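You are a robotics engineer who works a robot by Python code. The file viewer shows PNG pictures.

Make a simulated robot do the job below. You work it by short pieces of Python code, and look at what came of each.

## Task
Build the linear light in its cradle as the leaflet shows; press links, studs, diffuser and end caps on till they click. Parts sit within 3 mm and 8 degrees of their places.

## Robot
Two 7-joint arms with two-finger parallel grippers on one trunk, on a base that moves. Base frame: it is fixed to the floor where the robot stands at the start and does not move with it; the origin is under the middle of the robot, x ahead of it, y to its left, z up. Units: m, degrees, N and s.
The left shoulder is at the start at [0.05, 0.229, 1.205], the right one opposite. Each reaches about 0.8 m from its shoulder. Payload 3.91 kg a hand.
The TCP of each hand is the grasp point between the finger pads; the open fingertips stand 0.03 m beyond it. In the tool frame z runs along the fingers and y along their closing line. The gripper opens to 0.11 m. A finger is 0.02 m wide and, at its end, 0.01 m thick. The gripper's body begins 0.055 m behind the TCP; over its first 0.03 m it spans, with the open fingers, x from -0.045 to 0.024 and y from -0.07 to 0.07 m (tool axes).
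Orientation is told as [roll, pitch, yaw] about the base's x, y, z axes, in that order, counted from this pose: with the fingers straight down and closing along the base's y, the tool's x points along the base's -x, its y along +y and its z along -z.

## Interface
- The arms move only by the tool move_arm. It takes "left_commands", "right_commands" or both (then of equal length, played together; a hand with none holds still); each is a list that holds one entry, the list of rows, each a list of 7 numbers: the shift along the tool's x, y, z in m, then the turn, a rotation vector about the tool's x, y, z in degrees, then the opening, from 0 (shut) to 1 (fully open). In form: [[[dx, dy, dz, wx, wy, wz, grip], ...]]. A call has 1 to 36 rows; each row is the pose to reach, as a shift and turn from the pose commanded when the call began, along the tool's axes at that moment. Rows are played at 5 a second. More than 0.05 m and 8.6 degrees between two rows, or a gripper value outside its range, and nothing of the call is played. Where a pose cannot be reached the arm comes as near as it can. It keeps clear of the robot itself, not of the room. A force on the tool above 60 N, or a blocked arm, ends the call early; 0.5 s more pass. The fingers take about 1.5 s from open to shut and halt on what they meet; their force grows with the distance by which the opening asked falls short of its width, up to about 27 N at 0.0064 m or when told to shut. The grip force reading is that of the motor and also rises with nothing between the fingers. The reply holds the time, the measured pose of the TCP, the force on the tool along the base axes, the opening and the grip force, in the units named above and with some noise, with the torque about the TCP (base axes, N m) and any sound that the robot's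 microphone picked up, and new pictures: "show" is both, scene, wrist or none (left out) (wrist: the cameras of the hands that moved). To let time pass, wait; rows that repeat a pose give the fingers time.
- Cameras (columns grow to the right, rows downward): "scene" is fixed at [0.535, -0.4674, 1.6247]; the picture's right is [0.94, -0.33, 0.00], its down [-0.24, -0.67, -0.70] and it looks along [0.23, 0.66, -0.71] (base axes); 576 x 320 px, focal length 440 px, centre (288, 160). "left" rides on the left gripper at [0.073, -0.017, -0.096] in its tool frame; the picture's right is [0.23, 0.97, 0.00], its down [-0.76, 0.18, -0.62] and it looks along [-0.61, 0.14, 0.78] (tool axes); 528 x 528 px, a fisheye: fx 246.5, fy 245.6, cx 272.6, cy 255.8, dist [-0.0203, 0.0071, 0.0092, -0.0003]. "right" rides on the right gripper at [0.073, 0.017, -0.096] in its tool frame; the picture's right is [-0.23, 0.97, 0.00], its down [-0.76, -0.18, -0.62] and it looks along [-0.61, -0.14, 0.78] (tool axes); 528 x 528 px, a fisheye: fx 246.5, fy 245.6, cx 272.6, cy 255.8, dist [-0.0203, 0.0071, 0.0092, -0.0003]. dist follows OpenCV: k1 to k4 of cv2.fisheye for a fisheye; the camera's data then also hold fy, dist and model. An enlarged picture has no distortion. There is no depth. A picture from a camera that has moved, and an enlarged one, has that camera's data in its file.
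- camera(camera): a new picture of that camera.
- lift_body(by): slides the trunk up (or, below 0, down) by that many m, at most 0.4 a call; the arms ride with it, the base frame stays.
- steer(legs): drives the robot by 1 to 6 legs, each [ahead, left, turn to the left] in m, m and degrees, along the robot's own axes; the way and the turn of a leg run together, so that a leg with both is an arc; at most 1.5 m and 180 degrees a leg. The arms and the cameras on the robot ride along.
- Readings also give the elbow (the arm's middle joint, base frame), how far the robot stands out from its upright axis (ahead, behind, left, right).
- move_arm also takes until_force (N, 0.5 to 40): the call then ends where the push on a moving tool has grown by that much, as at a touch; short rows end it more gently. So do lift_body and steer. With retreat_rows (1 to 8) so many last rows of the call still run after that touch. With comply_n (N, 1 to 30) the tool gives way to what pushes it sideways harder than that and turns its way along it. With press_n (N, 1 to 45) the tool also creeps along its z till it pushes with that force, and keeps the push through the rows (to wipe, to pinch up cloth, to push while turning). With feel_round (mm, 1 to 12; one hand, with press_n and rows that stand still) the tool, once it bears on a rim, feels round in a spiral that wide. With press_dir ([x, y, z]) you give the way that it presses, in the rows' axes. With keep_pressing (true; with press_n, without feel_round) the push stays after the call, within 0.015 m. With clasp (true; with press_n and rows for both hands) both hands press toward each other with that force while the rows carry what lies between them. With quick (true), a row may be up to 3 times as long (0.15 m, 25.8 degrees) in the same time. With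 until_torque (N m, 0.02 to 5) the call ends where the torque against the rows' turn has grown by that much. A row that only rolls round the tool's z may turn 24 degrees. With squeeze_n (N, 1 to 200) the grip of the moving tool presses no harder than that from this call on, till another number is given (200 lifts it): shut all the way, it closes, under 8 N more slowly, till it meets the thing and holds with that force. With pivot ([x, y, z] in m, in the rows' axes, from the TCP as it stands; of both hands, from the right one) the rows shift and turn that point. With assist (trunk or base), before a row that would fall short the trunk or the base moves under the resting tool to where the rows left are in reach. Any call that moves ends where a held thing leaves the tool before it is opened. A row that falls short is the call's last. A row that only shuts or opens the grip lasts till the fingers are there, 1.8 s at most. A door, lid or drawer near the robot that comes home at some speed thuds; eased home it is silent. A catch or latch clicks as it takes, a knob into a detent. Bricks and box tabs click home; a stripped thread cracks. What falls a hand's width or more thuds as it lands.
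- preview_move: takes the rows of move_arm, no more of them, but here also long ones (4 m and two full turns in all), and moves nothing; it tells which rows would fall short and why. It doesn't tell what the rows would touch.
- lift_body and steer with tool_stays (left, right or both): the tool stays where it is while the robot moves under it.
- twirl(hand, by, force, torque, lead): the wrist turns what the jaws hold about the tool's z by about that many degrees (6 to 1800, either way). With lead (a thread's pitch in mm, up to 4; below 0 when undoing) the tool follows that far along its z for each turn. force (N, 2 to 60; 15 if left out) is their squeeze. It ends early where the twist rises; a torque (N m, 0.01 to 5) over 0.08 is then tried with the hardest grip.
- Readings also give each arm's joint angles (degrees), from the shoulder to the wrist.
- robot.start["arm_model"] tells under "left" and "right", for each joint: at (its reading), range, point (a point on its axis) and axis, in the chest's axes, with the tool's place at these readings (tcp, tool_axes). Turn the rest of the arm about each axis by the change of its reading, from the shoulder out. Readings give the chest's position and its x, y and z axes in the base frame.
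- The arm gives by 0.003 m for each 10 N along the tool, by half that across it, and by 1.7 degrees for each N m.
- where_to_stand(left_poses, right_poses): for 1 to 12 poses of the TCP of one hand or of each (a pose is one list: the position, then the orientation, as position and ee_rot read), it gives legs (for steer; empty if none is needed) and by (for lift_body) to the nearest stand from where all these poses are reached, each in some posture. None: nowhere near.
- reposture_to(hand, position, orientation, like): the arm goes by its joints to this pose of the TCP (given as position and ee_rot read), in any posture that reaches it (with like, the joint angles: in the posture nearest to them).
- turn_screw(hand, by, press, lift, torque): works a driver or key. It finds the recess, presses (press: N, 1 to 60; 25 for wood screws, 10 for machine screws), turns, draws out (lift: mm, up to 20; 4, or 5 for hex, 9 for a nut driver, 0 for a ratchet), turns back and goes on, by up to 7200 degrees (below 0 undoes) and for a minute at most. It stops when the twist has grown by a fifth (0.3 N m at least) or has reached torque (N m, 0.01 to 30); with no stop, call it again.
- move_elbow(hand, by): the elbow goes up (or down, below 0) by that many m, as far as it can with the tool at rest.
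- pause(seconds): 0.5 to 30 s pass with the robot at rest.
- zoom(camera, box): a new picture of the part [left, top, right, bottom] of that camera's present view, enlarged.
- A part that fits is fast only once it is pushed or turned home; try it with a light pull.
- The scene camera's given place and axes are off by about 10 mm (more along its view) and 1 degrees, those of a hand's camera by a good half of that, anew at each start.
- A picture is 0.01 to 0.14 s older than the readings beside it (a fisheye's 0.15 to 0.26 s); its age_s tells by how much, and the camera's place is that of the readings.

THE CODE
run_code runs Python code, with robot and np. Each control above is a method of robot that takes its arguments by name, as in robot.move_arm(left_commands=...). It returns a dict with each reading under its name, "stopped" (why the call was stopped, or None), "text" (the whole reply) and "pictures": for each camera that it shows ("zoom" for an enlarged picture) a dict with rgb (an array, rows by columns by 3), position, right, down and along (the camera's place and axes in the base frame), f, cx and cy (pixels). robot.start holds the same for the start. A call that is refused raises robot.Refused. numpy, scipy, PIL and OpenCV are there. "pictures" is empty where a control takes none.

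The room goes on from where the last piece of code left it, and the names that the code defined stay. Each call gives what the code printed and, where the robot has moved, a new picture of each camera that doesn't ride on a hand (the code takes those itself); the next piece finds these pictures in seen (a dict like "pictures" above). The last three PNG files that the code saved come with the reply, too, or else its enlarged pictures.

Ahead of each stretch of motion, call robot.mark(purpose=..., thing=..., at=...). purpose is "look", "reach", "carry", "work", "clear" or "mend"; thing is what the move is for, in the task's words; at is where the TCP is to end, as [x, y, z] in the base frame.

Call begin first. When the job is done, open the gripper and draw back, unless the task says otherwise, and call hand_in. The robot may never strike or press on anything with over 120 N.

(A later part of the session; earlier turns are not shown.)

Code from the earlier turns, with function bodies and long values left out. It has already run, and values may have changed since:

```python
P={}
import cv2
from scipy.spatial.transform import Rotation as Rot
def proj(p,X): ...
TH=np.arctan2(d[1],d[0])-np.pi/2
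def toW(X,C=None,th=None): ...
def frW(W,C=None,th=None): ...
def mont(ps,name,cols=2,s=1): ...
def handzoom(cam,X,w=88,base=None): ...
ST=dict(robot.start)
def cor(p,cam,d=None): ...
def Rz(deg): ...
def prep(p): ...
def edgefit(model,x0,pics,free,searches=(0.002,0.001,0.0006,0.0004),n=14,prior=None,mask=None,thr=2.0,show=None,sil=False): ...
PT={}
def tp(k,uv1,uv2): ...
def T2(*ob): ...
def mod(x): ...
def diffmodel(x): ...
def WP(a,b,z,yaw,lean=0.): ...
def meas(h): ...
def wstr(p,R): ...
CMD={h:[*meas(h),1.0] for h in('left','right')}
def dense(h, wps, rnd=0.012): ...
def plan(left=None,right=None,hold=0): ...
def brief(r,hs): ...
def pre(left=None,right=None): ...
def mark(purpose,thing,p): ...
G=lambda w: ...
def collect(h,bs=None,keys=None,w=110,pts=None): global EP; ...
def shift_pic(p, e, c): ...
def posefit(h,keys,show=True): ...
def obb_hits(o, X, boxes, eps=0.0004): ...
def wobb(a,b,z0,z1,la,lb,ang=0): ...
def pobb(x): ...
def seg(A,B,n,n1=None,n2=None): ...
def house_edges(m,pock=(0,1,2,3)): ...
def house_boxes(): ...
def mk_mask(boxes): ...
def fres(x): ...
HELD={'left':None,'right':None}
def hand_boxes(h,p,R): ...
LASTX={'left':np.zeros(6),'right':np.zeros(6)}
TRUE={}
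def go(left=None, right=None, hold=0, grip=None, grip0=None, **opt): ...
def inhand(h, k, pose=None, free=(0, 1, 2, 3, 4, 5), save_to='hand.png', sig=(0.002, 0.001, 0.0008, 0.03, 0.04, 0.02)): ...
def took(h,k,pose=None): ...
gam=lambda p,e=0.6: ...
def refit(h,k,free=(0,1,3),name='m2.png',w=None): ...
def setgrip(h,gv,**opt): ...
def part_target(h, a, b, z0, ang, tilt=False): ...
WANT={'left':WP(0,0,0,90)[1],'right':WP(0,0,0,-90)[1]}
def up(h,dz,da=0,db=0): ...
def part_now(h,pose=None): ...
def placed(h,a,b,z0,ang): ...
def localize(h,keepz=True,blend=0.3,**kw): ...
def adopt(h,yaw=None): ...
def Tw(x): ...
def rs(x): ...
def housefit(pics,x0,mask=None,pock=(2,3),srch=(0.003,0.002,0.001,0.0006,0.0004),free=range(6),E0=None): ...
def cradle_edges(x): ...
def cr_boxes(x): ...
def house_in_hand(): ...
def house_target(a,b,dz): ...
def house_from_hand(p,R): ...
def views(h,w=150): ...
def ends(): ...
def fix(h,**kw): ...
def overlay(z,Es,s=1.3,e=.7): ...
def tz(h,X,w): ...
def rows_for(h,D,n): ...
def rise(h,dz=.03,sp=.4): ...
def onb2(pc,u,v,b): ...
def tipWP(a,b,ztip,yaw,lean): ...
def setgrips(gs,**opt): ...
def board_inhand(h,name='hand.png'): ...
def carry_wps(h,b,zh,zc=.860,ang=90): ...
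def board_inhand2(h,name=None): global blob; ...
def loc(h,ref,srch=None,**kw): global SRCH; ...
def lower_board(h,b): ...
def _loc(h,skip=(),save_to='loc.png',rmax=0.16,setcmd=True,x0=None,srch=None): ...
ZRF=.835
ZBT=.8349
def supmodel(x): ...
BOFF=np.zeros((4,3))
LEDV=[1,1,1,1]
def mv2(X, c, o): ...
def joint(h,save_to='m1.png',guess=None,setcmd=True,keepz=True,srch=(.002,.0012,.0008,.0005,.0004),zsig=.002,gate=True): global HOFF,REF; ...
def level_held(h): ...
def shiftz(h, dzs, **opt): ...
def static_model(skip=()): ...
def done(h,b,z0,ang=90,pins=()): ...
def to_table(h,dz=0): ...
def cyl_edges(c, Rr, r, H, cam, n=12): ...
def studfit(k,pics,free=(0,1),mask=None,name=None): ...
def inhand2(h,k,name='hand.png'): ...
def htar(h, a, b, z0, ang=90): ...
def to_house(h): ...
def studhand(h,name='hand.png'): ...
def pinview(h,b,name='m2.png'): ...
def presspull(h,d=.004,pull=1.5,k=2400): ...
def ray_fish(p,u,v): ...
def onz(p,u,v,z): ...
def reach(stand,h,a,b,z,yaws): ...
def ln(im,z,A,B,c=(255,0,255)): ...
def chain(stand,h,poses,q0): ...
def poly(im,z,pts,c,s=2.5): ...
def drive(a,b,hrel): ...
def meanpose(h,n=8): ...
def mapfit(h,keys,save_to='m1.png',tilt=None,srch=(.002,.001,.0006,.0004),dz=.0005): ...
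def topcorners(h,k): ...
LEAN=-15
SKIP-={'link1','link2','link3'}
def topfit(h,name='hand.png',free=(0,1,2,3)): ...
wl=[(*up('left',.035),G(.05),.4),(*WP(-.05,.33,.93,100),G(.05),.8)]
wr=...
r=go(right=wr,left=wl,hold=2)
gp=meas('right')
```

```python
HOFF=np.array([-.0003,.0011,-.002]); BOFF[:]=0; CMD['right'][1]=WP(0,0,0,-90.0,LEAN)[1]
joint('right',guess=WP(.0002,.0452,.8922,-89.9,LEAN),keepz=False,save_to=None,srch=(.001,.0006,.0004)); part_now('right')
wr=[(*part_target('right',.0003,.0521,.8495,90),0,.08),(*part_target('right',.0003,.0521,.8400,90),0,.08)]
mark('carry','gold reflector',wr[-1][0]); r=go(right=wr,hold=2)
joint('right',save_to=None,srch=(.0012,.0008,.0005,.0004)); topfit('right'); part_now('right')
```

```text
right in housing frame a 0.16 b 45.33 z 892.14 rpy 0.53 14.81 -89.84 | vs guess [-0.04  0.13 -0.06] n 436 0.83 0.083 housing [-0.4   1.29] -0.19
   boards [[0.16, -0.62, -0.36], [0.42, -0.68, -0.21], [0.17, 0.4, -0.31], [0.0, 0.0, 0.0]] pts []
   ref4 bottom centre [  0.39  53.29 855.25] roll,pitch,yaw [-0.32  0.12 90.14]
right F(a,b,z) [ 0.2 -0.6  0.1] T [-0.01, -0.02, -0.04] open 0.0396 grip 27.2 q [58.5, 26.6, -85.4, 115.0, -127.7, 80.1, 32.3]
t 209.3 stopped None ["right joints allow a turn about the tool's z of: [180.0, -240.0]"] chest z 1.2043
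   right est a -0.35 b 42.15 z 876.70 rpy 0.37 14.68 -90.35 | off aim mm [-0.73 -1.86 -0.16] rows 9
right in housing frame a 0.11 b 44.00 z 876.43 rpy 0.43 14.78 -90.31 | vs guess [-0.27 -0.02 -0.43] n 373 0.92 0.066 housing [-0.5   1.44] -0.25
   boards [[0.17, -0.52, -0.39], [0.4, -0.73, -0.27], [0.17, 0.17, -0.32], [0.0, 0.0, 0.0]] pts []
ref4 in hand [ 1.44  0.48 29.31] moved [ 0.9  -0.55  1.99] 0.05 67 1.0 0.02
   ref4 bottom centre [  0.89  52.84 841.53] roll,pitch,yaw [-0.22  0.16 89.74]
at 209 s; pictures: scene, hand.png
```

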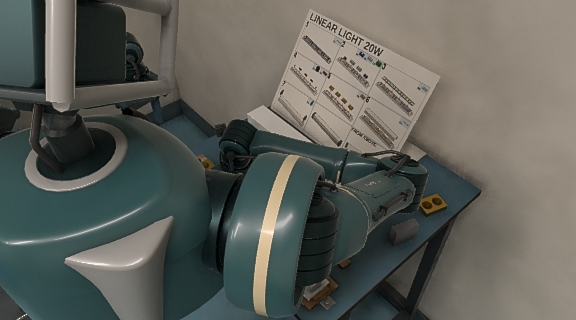

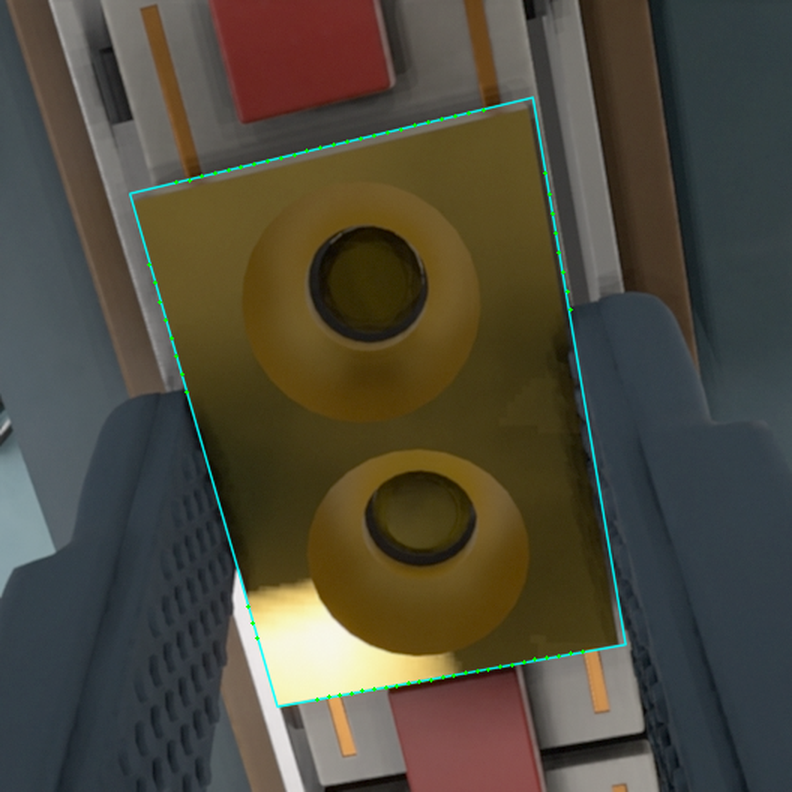

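```python
k,c,Rr=HELD['right']; HELD['right']=(k,np.array([.00005,-.00007,.0310]),Rr); part_now('right')
wr=[(*part_target('right',.0003,.0520,ZBT-.0008,90),0,.05)]
mark('carry','gold reflector',wr[-1][0]); r=go(right=wr,until_force=3,hold=1); print(r.get('heard'))
g=part_target('right',.0003,.052,ZBT,90)
joint('right',save_to=None,setcmd=False,guess=g,srch=(.0012,.0008,.0005,.0004)); part_now('right')
mont([gam(tz('right',frW([0,.052,.845]),135),.7)],'m2.png',1,1.3)
```

```text
ref4 bottom centre [  0.35  51.93 839.54] roll,pitch,yaw [-0.22  0.16 89.74]
right F(a,b,z) [-0.3 -0.8  0.4] T [0.02, 0.0, 0.01] open 0.0396 grip 27.5 q [58.2, 26.6, -85.7, 114.5, -128.0, 79.5, 31.6]
t 210.8 stopped stopped in row 5 (right hand): the force on the tool changed by as much as was asked; the commanded pose now lies on the row's line, as far along as the tool got ["right joints allow a turn about the tool's z of: [180.0, -240.0]", "stopped in row 5 (right hand): the force on the tool changed by as much as was asked; the commanded pose now lies on the row's line, as far along as the tool got"] chest z 1.2053
   right est a 1.70 b 44.48 z 871.88 rpy 0.54 14.80 -89.87 | off aim mm [1.33 0.56 0.92] rows 6
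None
right in housing frame a 0.64 b 44.55 z 872.71 rpy 0.14 13.72 -89.65 | vs guess [0.27 0.63 0.95] n 331 0.91 0.083 housing [-0.95  2.39] -0.75
   boards [[-0.12, -0.52, 0.0], [0.43, -0.87, -0.28], [0.17, -0.78, -0.35], [0.0, 0.0, 0.0]] pts []
Traceback (most recent call last):
  File "code147", line 5, in <module>
    joint('right',save_to=None,setcmd=False,guess=g,srch=(.0012,.0008,.0005,.0004)); part_now('right')
    ~~~~~^^^^^^^^^^^^^^^^^^^^^^^^^^^^^^^^^^^^^^^^^^^^^^^^^^^^^^^^^^^^^^^^^^^^^^^^^^
  File "code81", line 51, in joint
    assert not gate or (np.linalg.norm(d[:2])<.0035 and abs(d[2])<.006 and an<1.3),'implausible fit'
           ^^^^^^^^^^^^^^^^^^^^^^^^^^^^^^^^^^^^^^^^^^^^^^^^^^^^^^^^^^^^^^^^^^^^^^^
AssertionError: implausible fit
at 211 s; pictures: scene, 1696_zoom.png, 1697_zoom.png, 1698_zoom.png
```

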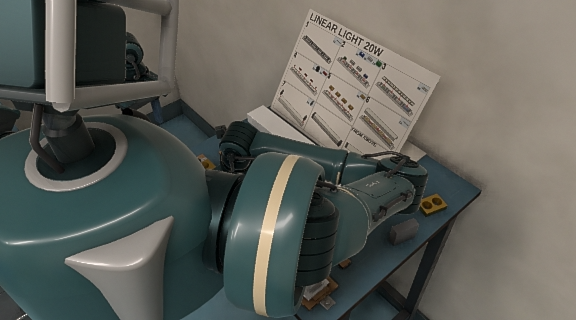

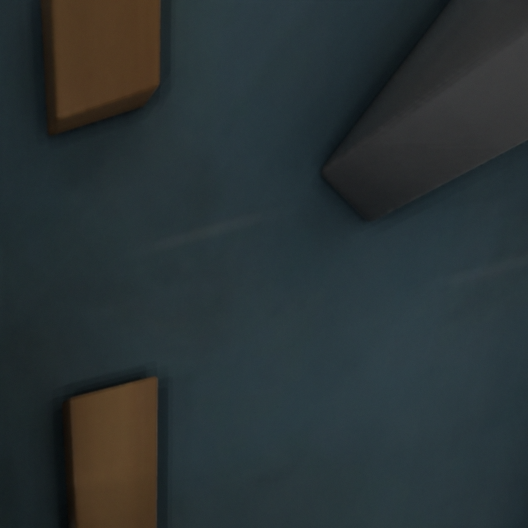

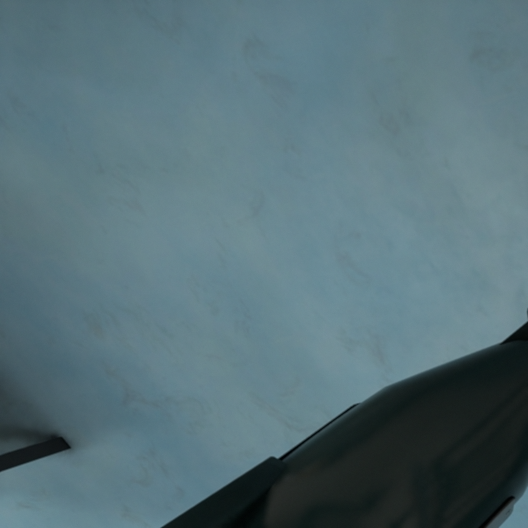

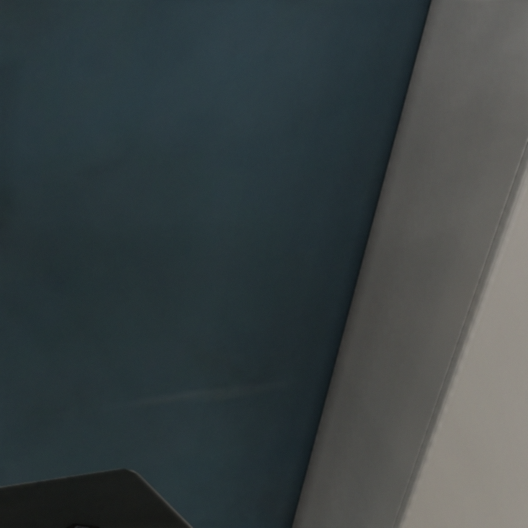

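```python
joint('right',save_to=None,setcmd=False,gate=False,guess=WP(.0008,.0440,.8718,-89.8,14.8*-1),srch=(.0008,.0005,.0004)); part_now('right')
mont([gam(tz('right',frW([0,.052,.845]),135),.7)],'m2.png',1,1.3)
```

```text
right in housing frame a 0.27 b 43.93 z 872.07 rpy 0.41 14.68 -89.80 | vs guess [-0.53 -0.07  0.27] n 364 0.92 0.075 housing [-0.59  1.55] -0.3
   boards [[0.16, -0.53, -0.36], [0.4, -0.79, -0.29], [0.17, 0.04, -0.35], [0.0, 0.0, 0.0]] pts []
   ref4 bottom centre [  0.42  51.8  835.16] roll,pitch,yaw [-0.2   0.26 90.26]
at 211 s; pictures: m2.png
```

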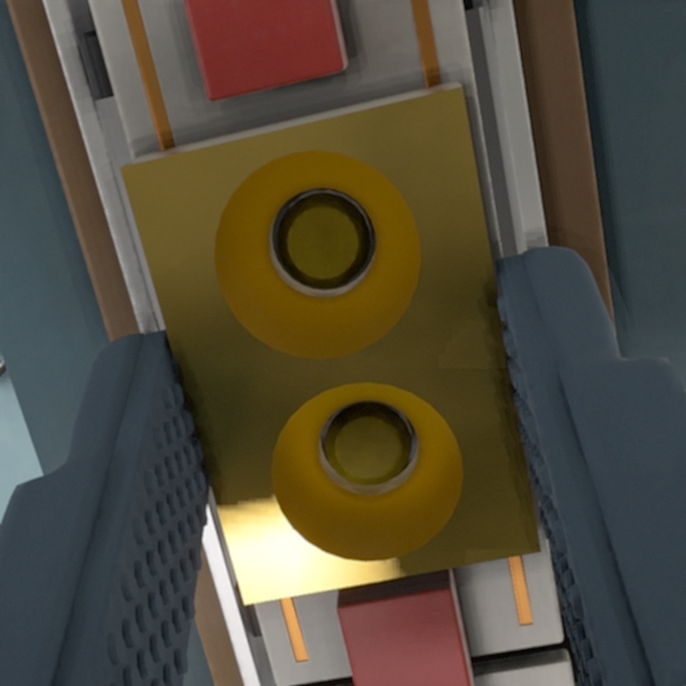

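```python
mark('clear','gold reflector',up('right',.03)[0])
r=setgrip('right',G(.050)); to_table('right',0); done('right',.0518,ZBT); PT['ref4'][0]=.0004; SKIP.discard('ref4')
x=PT['ref3']; print(x[:4]); yw=x[3]
wr=[(*up('right',.035),G(.05),.5),(*WP(.15,-.10,.91,-60,-8),G(.054)),(*WP(x[0]-.01,x[1]+.005,.89,yw),G(.054),.9),(*WP(x[0],x[1],.858,yw),G(.054),.35)]
pre(right=wr); mark('reach','gold reflector',wr[-1][0]); r=go(right=wr,hold=2); print(r.get('heard'))
print('read R',wstr(*meas('right')),'aim',wstr(*wr[-1][:2])); print(topcorners('right','ref3'))
```

```text
right F(a,b,z) [ 0.3 -0.   0.9] T [-0.01, 0.0, -0.01] open 0.0498 grip 0.1 q [58.1, 26.7, -85.6, 114.5, -127.9, 79.2, 31.5]
t 211.8 stopped None ["right joints allow a turn about the tool's z of: [180.0, -240.0]"] chest z 1.2054
[  0.3492  -0.2515   0.7974 -16.9493]
18 every row is in reach
right F(a,b,z) [-0.2 -0.6 -0.5] T [0.0, 0.0, 0.01] open 0.0533 grip 0.1 q [64.2, 62.8, -82.3, 74.4, -96.6, 72.0, -116.4]
t 215.9 stopped None ["right joints allow a turn about the tool's z of: [290.0, -50.0]"] chest z 1.2051
   right est a 349.38 b -252.11 z 852.39 rpy 0.14 0.27 -16.95 | off aim mm [ 0.14 -0.65 -5.61] rows 20
None
read R a 348.07 b -251.00 z 853.90 rpy 0.44 0.53 -17.03 aim a 349.24 b -251.46 z 858.00 rpy 0.00 0.00 -16.95
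((351.115966796875, -249.5133514404297), (41.033180236816406, 59.06128692626953), 73.06273651123047)
at 216 s; pictures: scene, 1716_zoom.png
```

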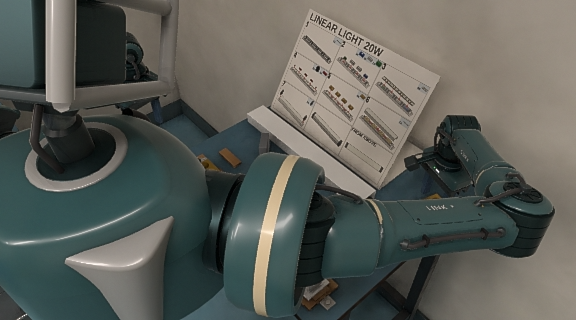

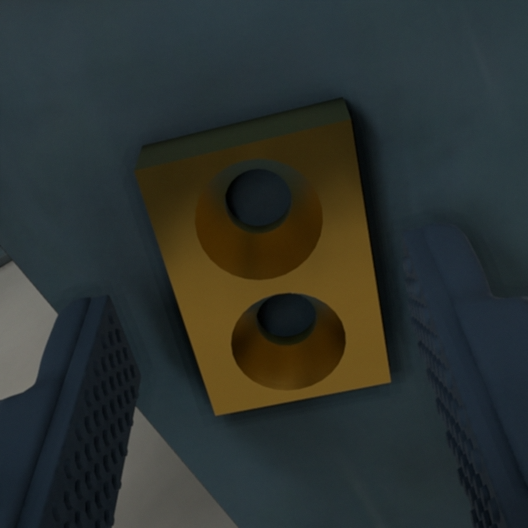

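```python
def tablefit(h,k,dz=-.002,name='hand.png'):
    p,R=meas(h); (ca,cb),_,_=topcorners(h,k); top=frW([ca/1e3,cb/1e3,PT[k][2]+PT[k][6]]); cam=P[h]['position']
    top2=cam+(top-cam)*(1+dz/(cam[2]-top[2])); PT[k][:2]=toW(top2)[:2]
    took(h,k,(p+[0,0,dz],R)); topfit(h,name); _,c,Rr=HELD[h]; HELD[h]=None
    X=p+R@c; dz=PT[k][2]+PT[k][6]/2-X[2]; PT[k][:2]=toW(X)[:2]; v=Rz(-np.degrees(TH))@R@Rr[:,0]; PT[k][3]=np.degrees(np.arctan2(v[1],v[0]))
    LASTX[h]=np.r_[0,0,dz,0,0,0]; TRUE[h]=(p+[0,0,dz],R); print('true',wstr(*TRUE[h]),k,(PT[k][:2]*1e3).round(2),PT[k][3].round(2))
tablefit('right','ref3')
```

```text
ref3 in hand [-1.76  2.14 47.43] moved [-0.11 -0.01  0.14] -0.01 96 1.0 0.016
true a 348.07 b -251.00 z 851.75 rpy 0.44 0.53 -17.03 ref3 [ 350.06 -248.99] -16.96
at 216 s; pictures: hand.png
```

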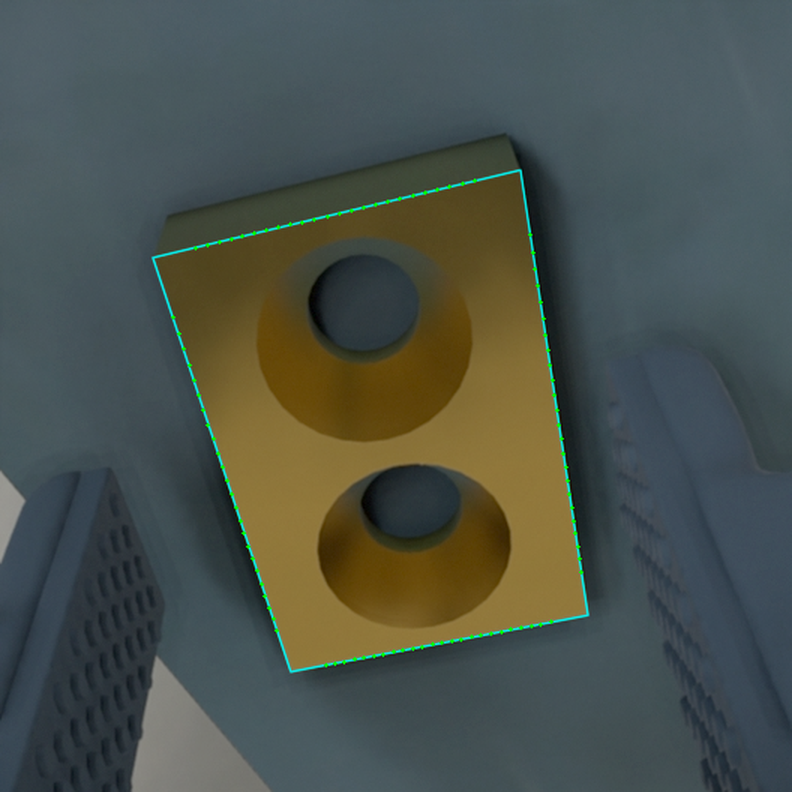

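```python
CMD['right'][0]=TRUE['right'][0].copy(); CMD['right'][1]=Rot.from_rotvec(Rot.from_matrix(TRUE['right'][1]@CMD['right'][1].T).as_rotvec()*.6).as_matrix()@CMD['right'][1]
x=PT['ref3']; wr=[(*WP(x[0],x[1],ZRF,x[3]),G(.054),.2)]
mark('reach','gold reflector',wr[-1][0]); r=go(right=wr,hold=1)
assert abs(r['right_wrist_force'][2])<2
r=setgrip('right',0,squeeze_n=27)
p,R=meas('right'); took('right','ref3',(wr[-1][0],R)); topfit('right'); k,c,Rr=HELD['right']; print(Rr.round(4))
```

```text
right F(a,b,z) [-0.  -0.3  0.1] T [0.04, 0.0, 0.01] open 0.0533 grip 0.0 q [63.0, 60.9, -82.7, 71.7, -97.1, 70.6, -117.3]
t 217.1 stopped None ["right joints allow a turn about the tool's z of: [290.0, -50.0]"] chest z 1.2051
   right est a 349.96 b -249.32 z 835.61 rpy 0.05 0.42 -16.66 | off aim mm [-0.1  -0.34  0.61] rows 5
right F(a,b,z) [0.3 0.5 0. ] T [-0.04, -0.01, -0.04] open 0.0395 grip 27.6 q [63.0, 60.9, -82.7, 71.7, -97.1, 70.6, -117.3]
t 218.4 stopped None ["right joints allow a turn about the tool's z of: [290.0, -50.0]"] chest z 1.2051
ref3 in hand [ 0.16 -0.08 32.11] moved [-0.39 -0.06 -1.44] 0.09 67 1.0 0.012
[[-1.     -0.0037  0.0074]
 [-0.0037  1.      0.0007]
 [-0.0074  0.0007 -1.    ]]
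at 218 s; pictures: scene, hand.png
```

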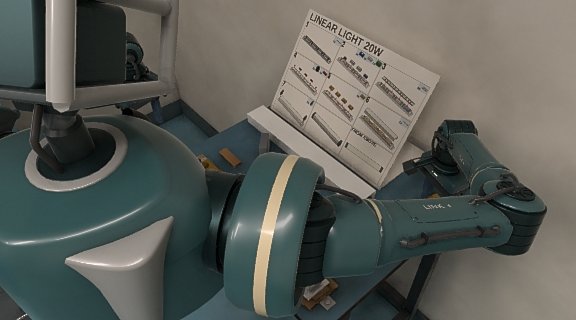

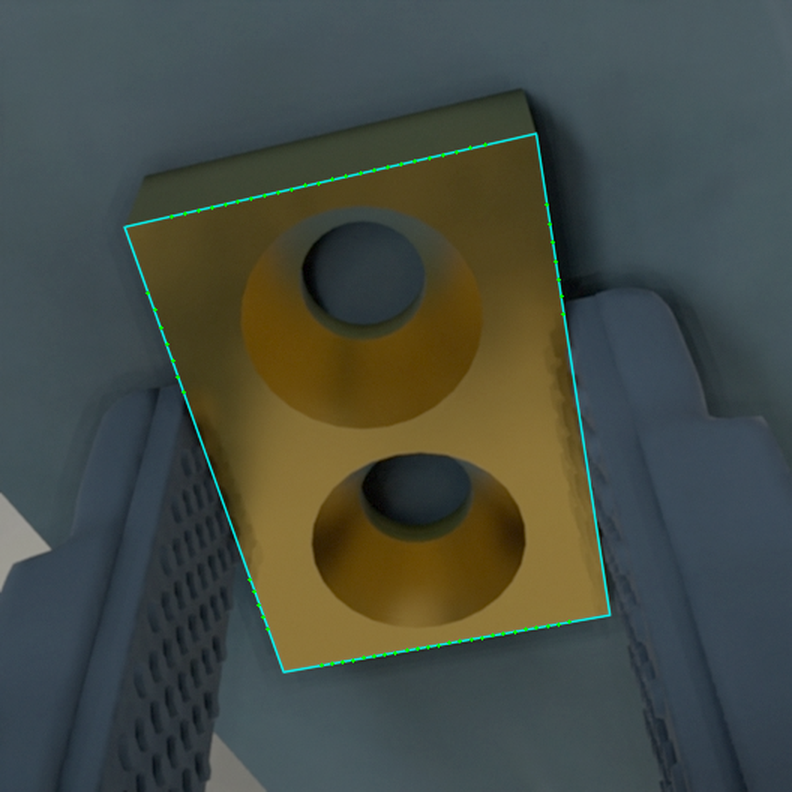

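```python
CMD['right'][0][2]=.8364; WANT['right']=WP(0,0,0,-90)[1]; HOFF=np.array([-.0004,.0012,-.003])
wr=[(*up('right',.045),0,.6),(*WP(.17,-.15,.905,-55),0),(*htar('right',0,-.0525,.869),0,.9),(*htar('right',0,-.0525,.855),0,.2)]
pre(right=wr); mark('carry','gold reflector',wr[-1][0]); r=go(right=wr,hold=2); print(r.get('heard'))
to_house('right'); LEDV[2]=0; BOFF[:]=0
gp=meas('right'); print('read',wstr(*gp),'aim',wstr(*CMD['right'][:2]))
def multijoint(h,base,offs,srch=(.002,.0012,.0008,.0005,.0004)):
    global HOFF
    H0=HOFF.copy(); B0=BOFF.copy()
    for o in offs:
        HOFF=H0.copy(); BOFF[:]=B0
        joint(h,guess=(base[0]+Rz(np.degrees(TH))@np.array(o)*1e-3,base[1]),setcmd=False,gate=False,srch=srch)
    HOFF=H0.copy(); BOFF[:]=B0
multijoint('right',gp,[(0,0,-1),(2,-2.4,-1.4)])
```

```text
17 every row is in reach
right F(a,b,z) [-0.4 -1.3  0.3] T [0.01, -0.02, 0.01] open 0.0395 grip 26.6 q [61.0, 35.3, -85.6, 126.2, -116.4, 93.5, 33.9]
t 222.3 stopped None ["right joints allow a turn about the tool's z of: [150.0, -210.0]"] chest z 1.2043
   right est a -2.19 b -53.24 z 894.38 rpy -0.05 0.07 -90.00 | off aim mm [-1.71 -1.84  0.34] rows 19
None
read a -2.19 b -53.24 z 896.52 rpy -0.05 0.07 -90.00 aim a 0.08 b -52.61 z 894.04 rpy 0.00 0.00 -89.79
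right in housing frame a -1.94 b -52.84 z 896.03 rpy 0.34 0.01 -89.94 | vs guess [0.25 0.41 0.51] n 319 0.78 0.102 housing [-0.76  0.76] 0.35
   boards [[0.0, -0.0, -0.0], [0.28, 0.12, -0.04], [1.33, -1.01, -0.7], [0.63, -0.0, -0.03]] pts []
right in housing frame a 0.59 b -54.63 z 894.15 rpy 0.15 0.34 -89.97 | vs guess [ 0.78  1.02 -0.97] n 384 0.9 0.068 housing [-0.3  -1.08] 0.51
   boards [[-0.0, 0.0, -0.0], [0.6, 2.8, -0.54], [0.43, 1.27, -0.18], [-0.52, -0.0, 0.09]] pts []
at 222 s; pictures: scene, m1.png
```

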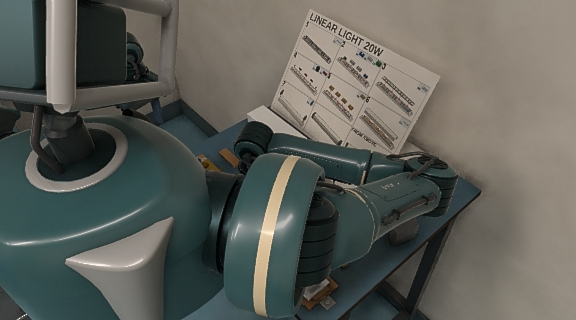

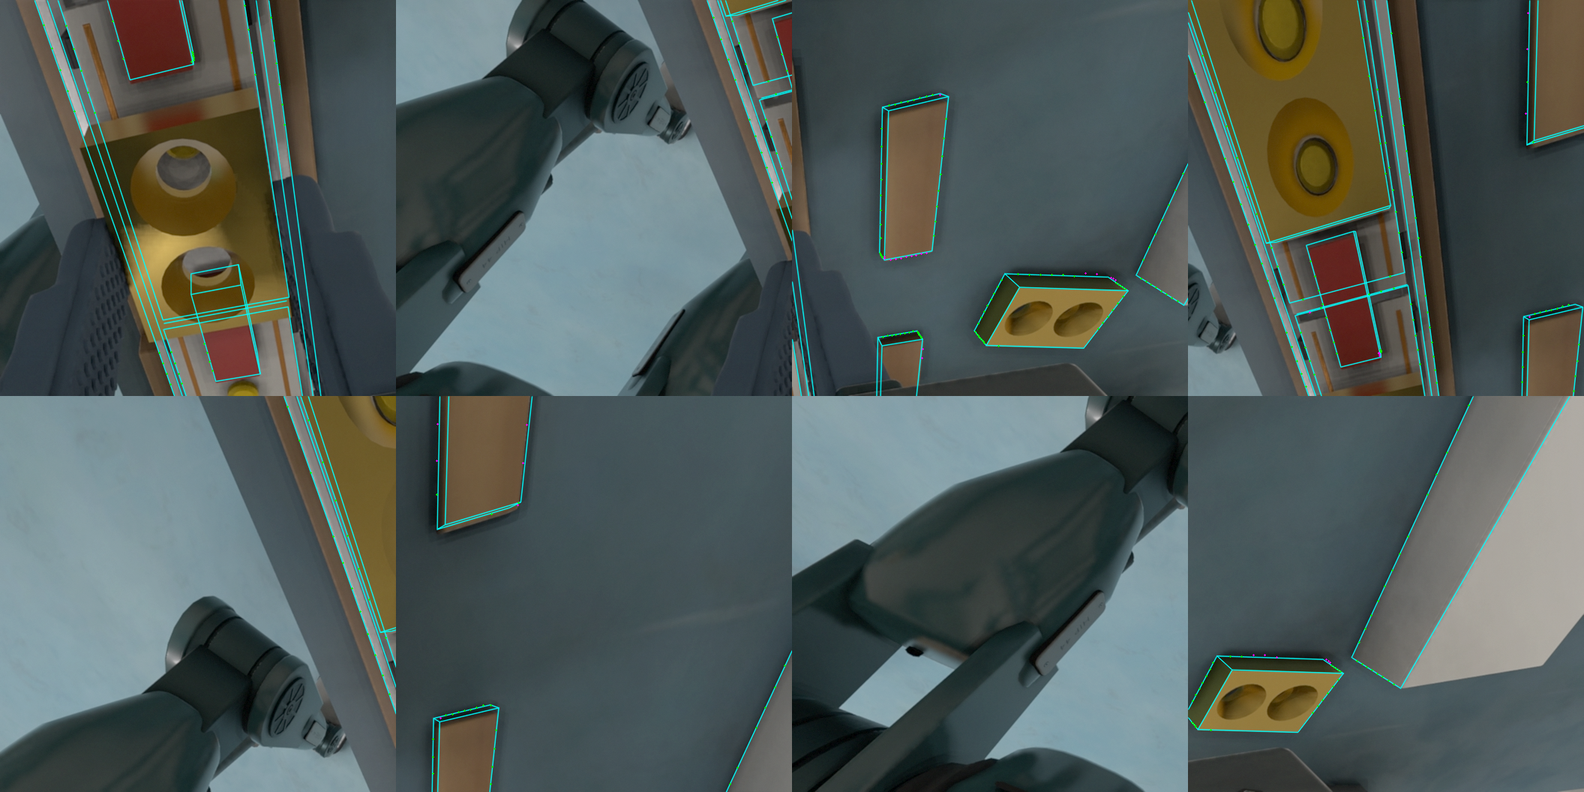

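```python
HOFF=np.array([-.0003,0,.004]); BOFF[:]=0
joint('right',guess=WP(.0005,-.0540,.8942,-90),keepz=False,save_to=None,srch=(.0012,.0008,.0005,.0004)); part_now('right')
wr=[(*part_target('right',.0002,-.0525,.8495,90),0,.06),(*part_target('right',.0002,-.0525,.8400,90),0,.08)]
mark('carry','gold reflector',wr[-1][0]); r=go(right=wr,hold=2)
joint('right',save_to=None,srch=(.0012,.0008,.0005,.0004)); part_now('right')
def ledview(h,b,name='m2.png'):
    z=tz(h,frW([0,b,.845]),120); im=np.ascontiguousarray(cv2.resize(gam(z,.6),None,fx=2,fy=2,interpolation=cv2.INTER_CUBIC))
    for s in(-1,1):
        uv=proj(z,np.array([frW([.0055*np.cos(t),b+s*.014+.0055*np.sin(t),ZBT+.001]) for t in np.linspace(0,2*np.pi,32)]))*2-.5
        cv2.polylines(im,[np.int32(uv*16)],True,(255,0,255),1,cv2.LINE_AA,4)
    mont([im],name,1,1)
ledview('right',-.0525)
```

```text
right in housing frame a 0.88 b -52.96 z 894.90 rpy 0.00 -0.26 -89.85 | vs guess [0.38 1.04 0.7 ] n 449 0.89 0.069 housing [0.01 1.26] -0.16
   boards [[-0.0, 0.0, 0.0], [-0.88, 0.22, 1.38], [0.41, 1.34, -0.18], [-0.61, -0.0, 0.07]] pts []
   ref3 bottom centre [  0.81 -53.03 855.86] roll,pitch,yaw [ -0.03  -0.68 -90.07]
right F(a,b,z) [0.4 1.  0.1] T [-0.03, -0.02, -0.01] open 0.0395 grip 27.0 q [59.6, 35.1, -87.0, 124.8, -118.7, 91.9, 33.2]
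t 224.4 stopped None ["right joints allow a turn about the tool's z of: [150.0, -220.0]"] chest z 1.2043
   right est a 0.97 b -51.49 z 879.10 rpy -0.01 -0.26 -89.78 | off aim mm [0.69 1.12 0.06] rows 10
right in housing frame a 0.84 b -51.66 z 880.30 rpy -0.04 -0.48 -89.77 | vs guess [0.56 0.94 1.27] n 372 0.94 0.074 housing [0.05 1.72] -0.31
   boards [[-0.0, 0.0, 0.0], [-1.16, 0.44, 1.87], [0.38, 1.48, -0.2], [-0.68, -1.59, 0.04]] pts []
   ref3 bottom centre [  0.73 -51.89 841.27] roll,pitch,yaw [ -0.08  -0.91 -89.99]
at 224 s; pictures: scene, m2.png
```

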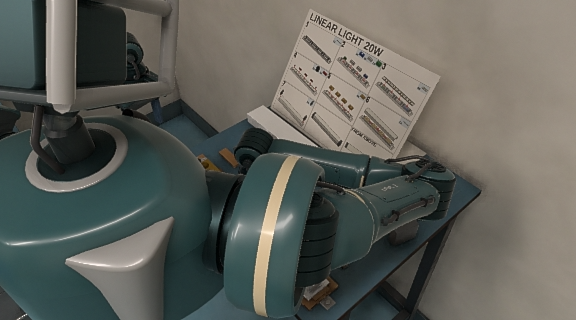

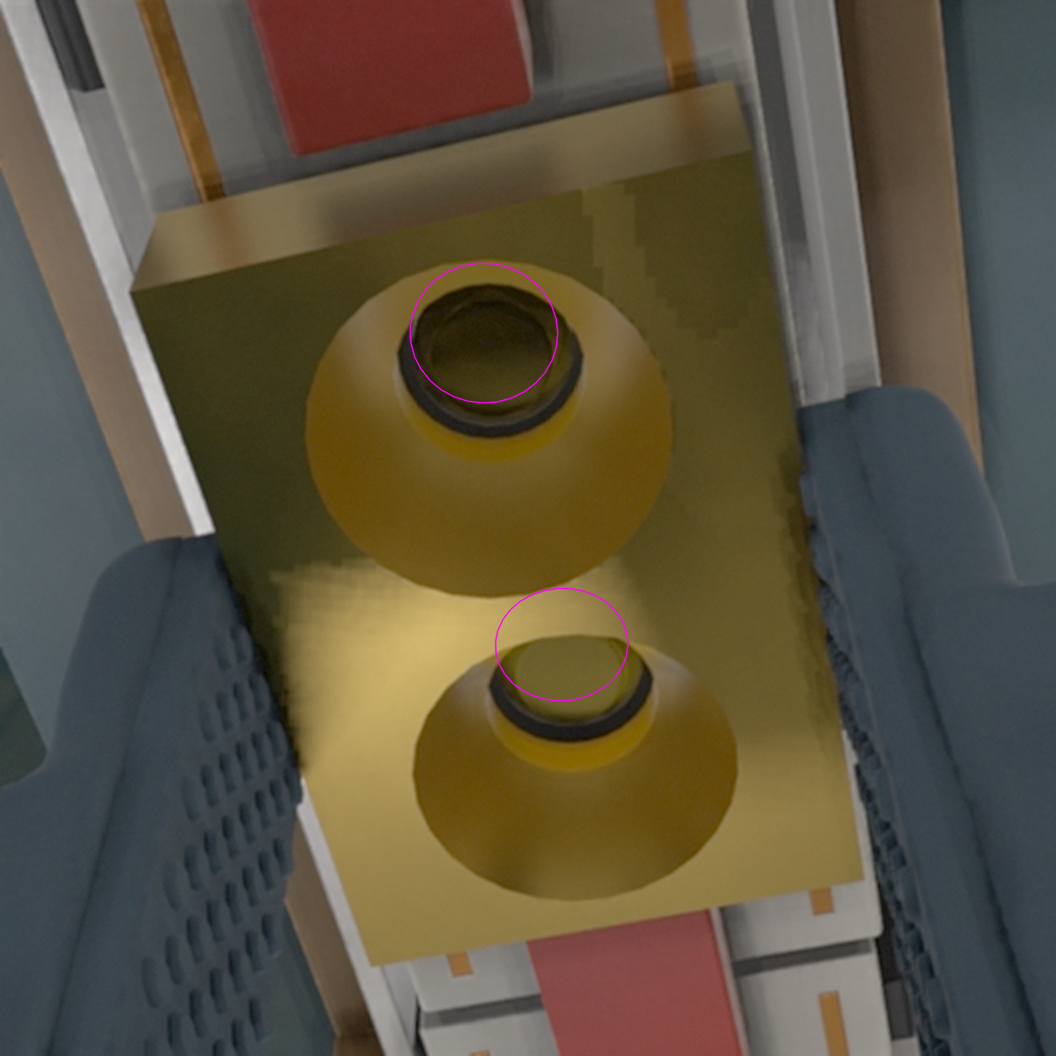

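```python
wr=[(*part_target('right',.0006,-.0528,.8385,90),0,.04),(*part_target('right',.0006,-.0528,ZBT-.0015,90),0,.05)]
mark('carry','gold reflector',wr[-1][0]); r=go(right=wr,until_force=3,hold=1); print(r.get('heard'))
g=part_target('right',.0006,-.0528,ZBT,90)
joint('right',save_to=None,setcmd=False,gate=False,guess=g,srch=(.0012,.0008,.0005,.0004)); part_now('right'); ledview('right',-.0525)
```

```text
right F(a,b,z) [ 0.3 -0.4  0.8] T [0.0, 0.01, 0.04] open 0.0395 grip 26.7 q [59.0, 35.3, -87.5, 124.6, -119.5, 91.3, 33.0]
t 226.3 stopped stopped in row 7 (right hand): the force on the tool changed by as much as was asked; the commanded pose now lies on the row's line, as far along as the tool got ["right joints allow a turn about the tool's z of: [160.0, -220.0]", "stopped in row 7 (right hand): the force on the tool changed by as much as was asked; the commanded pose now lies on the row's line, as far along as the tool got"] chest z 1.2043
   right est a -0.03 b -54.14 z 874.92 rpy -0.01 -0.26 -89.69 | off aim mm [-0.71 -1.23  2.48] rows 7
None
right in housing frame a 0.83 b -51.48 z 875.62 rpy -0.24 -1.25 -89.58 | vs guess [0.14 1.43 1.68] n 331 0.91 0.084 housing [0.42 3.62] -1.03
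   boards [[-0.0, 0.0, 0.0], [-0.56, 1.54, 1.0], [0.38, 1.48, -0.22], [-0.64, -3.83, 0.21]] pts []
   ref3 bottom centre [  0.58 -52.23 836.59] roll,pitch,yaw [ -0.28  -1.67 -89.79]
at 226 s; pictures: scene, m2.png
```

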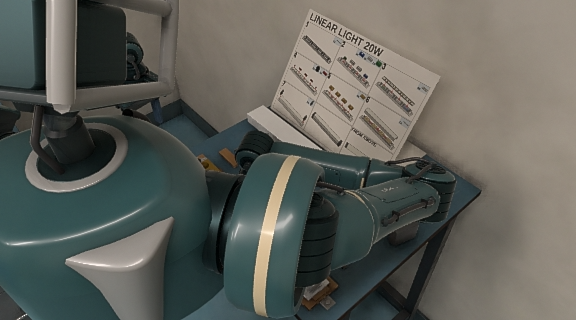

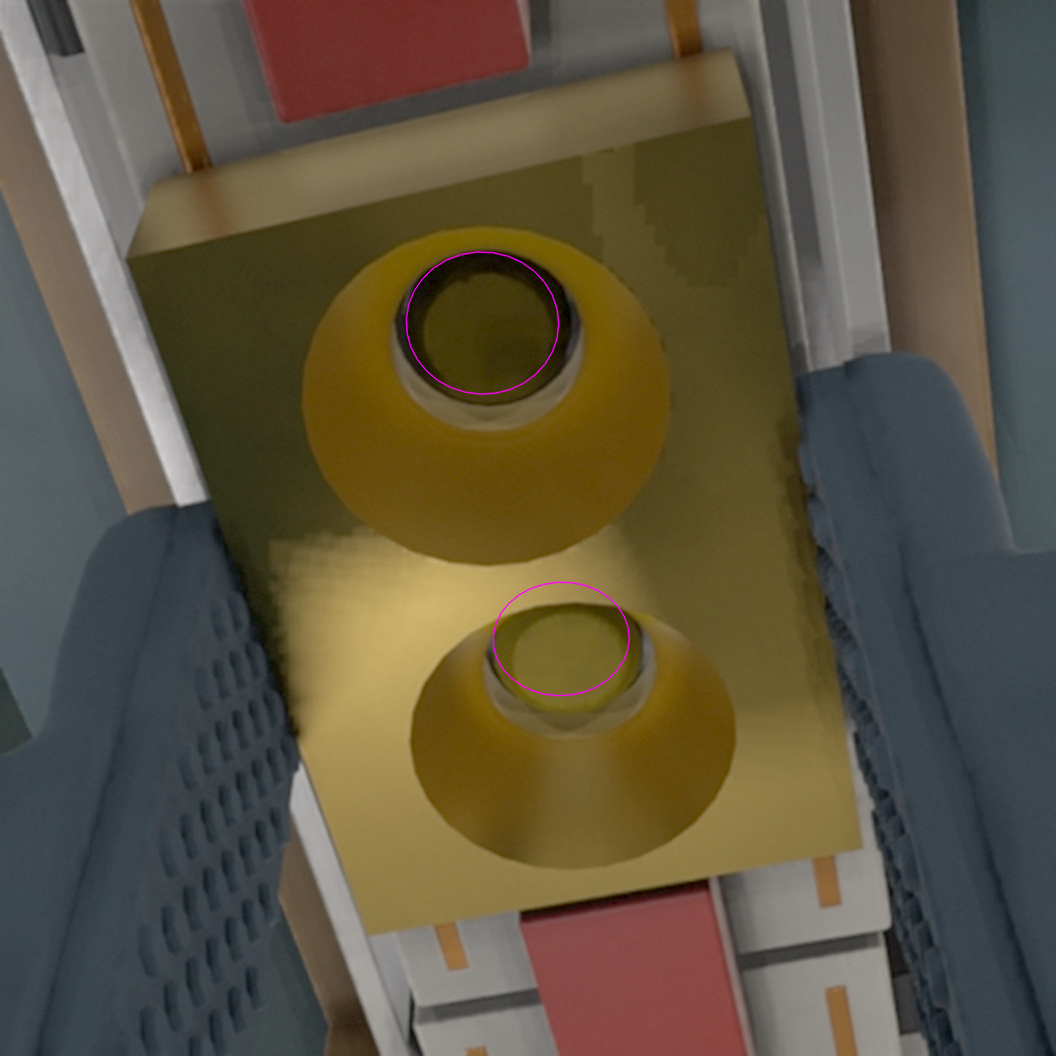

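```python
mark('clear','gold reflector',up('right',.045)[0])
r=setgrip('right',G(.050)); done('right',-.0528,ZBT); PT['ref3'][0]=.0005
HOFF=np.array([0,.0008,-.001]); BOFF[:]=0; CMD['right'][:2]=WP(.0005,-.052,.8742,-89.9)
r=go(right=[(*up('right',.022),G(.05),.35),(*up('right',.05),G(.05),.7)]); print(r.get('heard'))
for k in ('ref3','ref4'): mont([gam(handzoom('right',frW([0,0,.845]),200),.7)],'m1.png',1,1.5)
stand=(-.315,-.03,3,1.205)
for o in chain(stand,'right',[('s',-.005,-.107,.924,-121),('ref2',.166,-.155,.835,-14.7),('bay4',0,-.1575,.89,-90),('cap2',.231,-.262,.86,-16),('tabR',0,-.228,.90,0),('tabR',0,-.228,.90,-90)],ST['right_joint angles']): print(o)
for o in chain(stand,'left',[('s',.153,.244,.93,68),('diff',.243,.07,.84,90),('up',.2,.05,.92,90),('house',0,0,.88,90),('cap1',.169,.15,.86,44.7),('tabL',0,.228,.90,0),('tabL',0,.228,.90,90)],ST['left_joint angles']): print(o)
```

```text
right F(a,b,z) [-0.2  0.4  0. ] T [-0.01, 0.0, -0.01] open 0.0501 grip 0.0 q [59.0, 35.3, -87.5, 124.6, -119.6, 91.3, 33.0]
t 227.2 stopped None ["right joints allow a turn about the tool's z of: [160.0, -220.0]"] chest z 1.2043
right F(a,b,z) [ 0.1 -0.6 -0.3] T [0.02, 0.02, 0.02] open 0.0501 grip 0.1 q [63.5, 35.3, -82.7, 128.6, -112.1, 96.6, 35.3]
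t 228.4 stopped None ["right joints allow a turn about the tool's z of: [140.0, -210.0]"] chest z 1.2043
   right est a 0.75 b -50.06 z 926.95 rpy -0.31 -1.34 -89.65 | off aim mm [0.25 1.94 2.75] rows 5
None
('s', [63, 35, -83, 128, -112, 96, 34], np.float64(0.0))
('ref2', [70, 33, -95, 88, -106, 74, -105], np.float64(0.0))
('bay4', [63, 46, -89, 129, -116, 87, -4], np.float64(0.0))
('cap2', [73, 40, -91, 75, -100, 75, -125], np.float64(0.0))
('tabR', [72, 62, -96, 133, -112, 80, -103], np.float64(0.0))
('tabR', [65, 62, -89, 133, -113, 83, -14], np.float64(0.2))
('s', [83, 49, -95, 95, -96, 80, -68], np.float64(0.0))
('diff', [74, 10, -95, 53, -98, 74, -48], np.float64(0.1))
('up', [81, 16, -94, 75, -97, 82, -34], np.float64(0.0))
('house', [75, 19, -101, 113, -110, 81, 5], np.float64(0.0))
('cap1', [80, 32, -103, 86, -98, 71, -82], np.float64(0.0))
('tabL', [86, 63, -111, 128, -107, 72, -115], np.float64(0.0))
('tabL', [81, 64, -105, 128, -108, 74, -26], np.float64(0.2))
at 228 s; pictures: scene, m1.png
```

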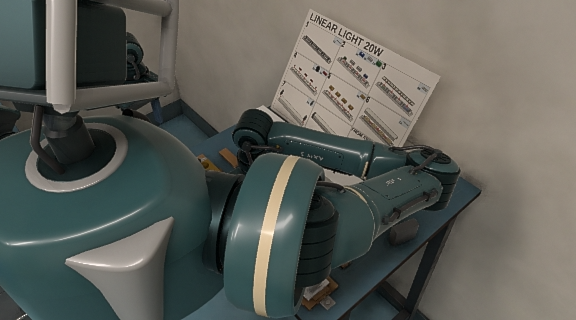

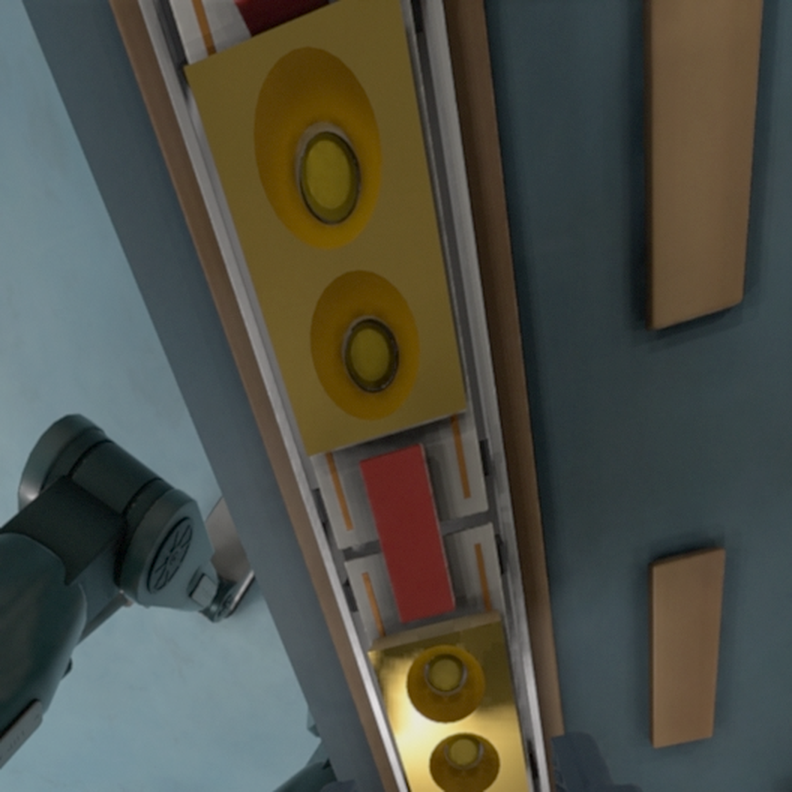

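```python
for h in LASTX: LASTX[h]=np.array([0,0,-.0015,0,0,0.])
mark('reach','gold reflector',frW([.166,-.155,.86]))
r=drive(-.315,-.03,3)
```

```text
leg [  0.029   0.119 -31.757]
stopped None None stand [-0.3171 -0.0302  0.    ] 3.06 t 230.5
left cmd a 151.45 b 245.16 z 930.00 rpy 0.00 0.00 68.30 | read a 154.22 b 243.97 z 931.28 rpy 0.36 0.10 67.83
right cmd a -6.32 b -106.39 z 924.20 rpy 0.00 0.00 -121.60 | read a -6.93 b -108.29 z 925.28 rpy -0.05 0.11 -121.72
at 230 s; pictures: scene
```

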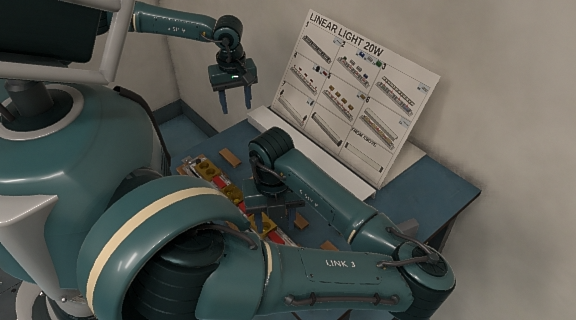

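```python
print(PT['diff'],PT['cap1'],PT['cap2'])
for h in('left','right'):
    gp=meas(h); loc(h,'table',guess=(gp[0]+[0,0,-.0015],gp[1]),gate=False,setcmd=False,rmax=.22,save_to=h+'.png')
```

```text
[ 0.2431  0.0697  0.7974 90.0192  0.43    0.0579  0.0292] [ 0.1692  0.1502  0.7974 44.7376  0.0575  0.0194  0.048 ] [  0.2309  -0.2622   0.7974 -15.9579   0.0574   0.0192   0.0482]
left true a 157.01 b 242.95 z 929.48 rpy 0.52 0.01 68.08 | true-read [ 2.79 -1.01 -1.8 ] true-cmd [ 5.56 -2.21 -0.52] n 230 0.96 0.077 pins [] []
right true a -3.85 b -109.61 z 926.09 rpy -0.34 0.38 -121.61 | true-read [ 3.08 -1.32  0.81] true-cmd [ 2.46 -3.22  1.89] n 225 0.8 0.127 pins [] []
at 230 s; pictures: left.png, right.png
```

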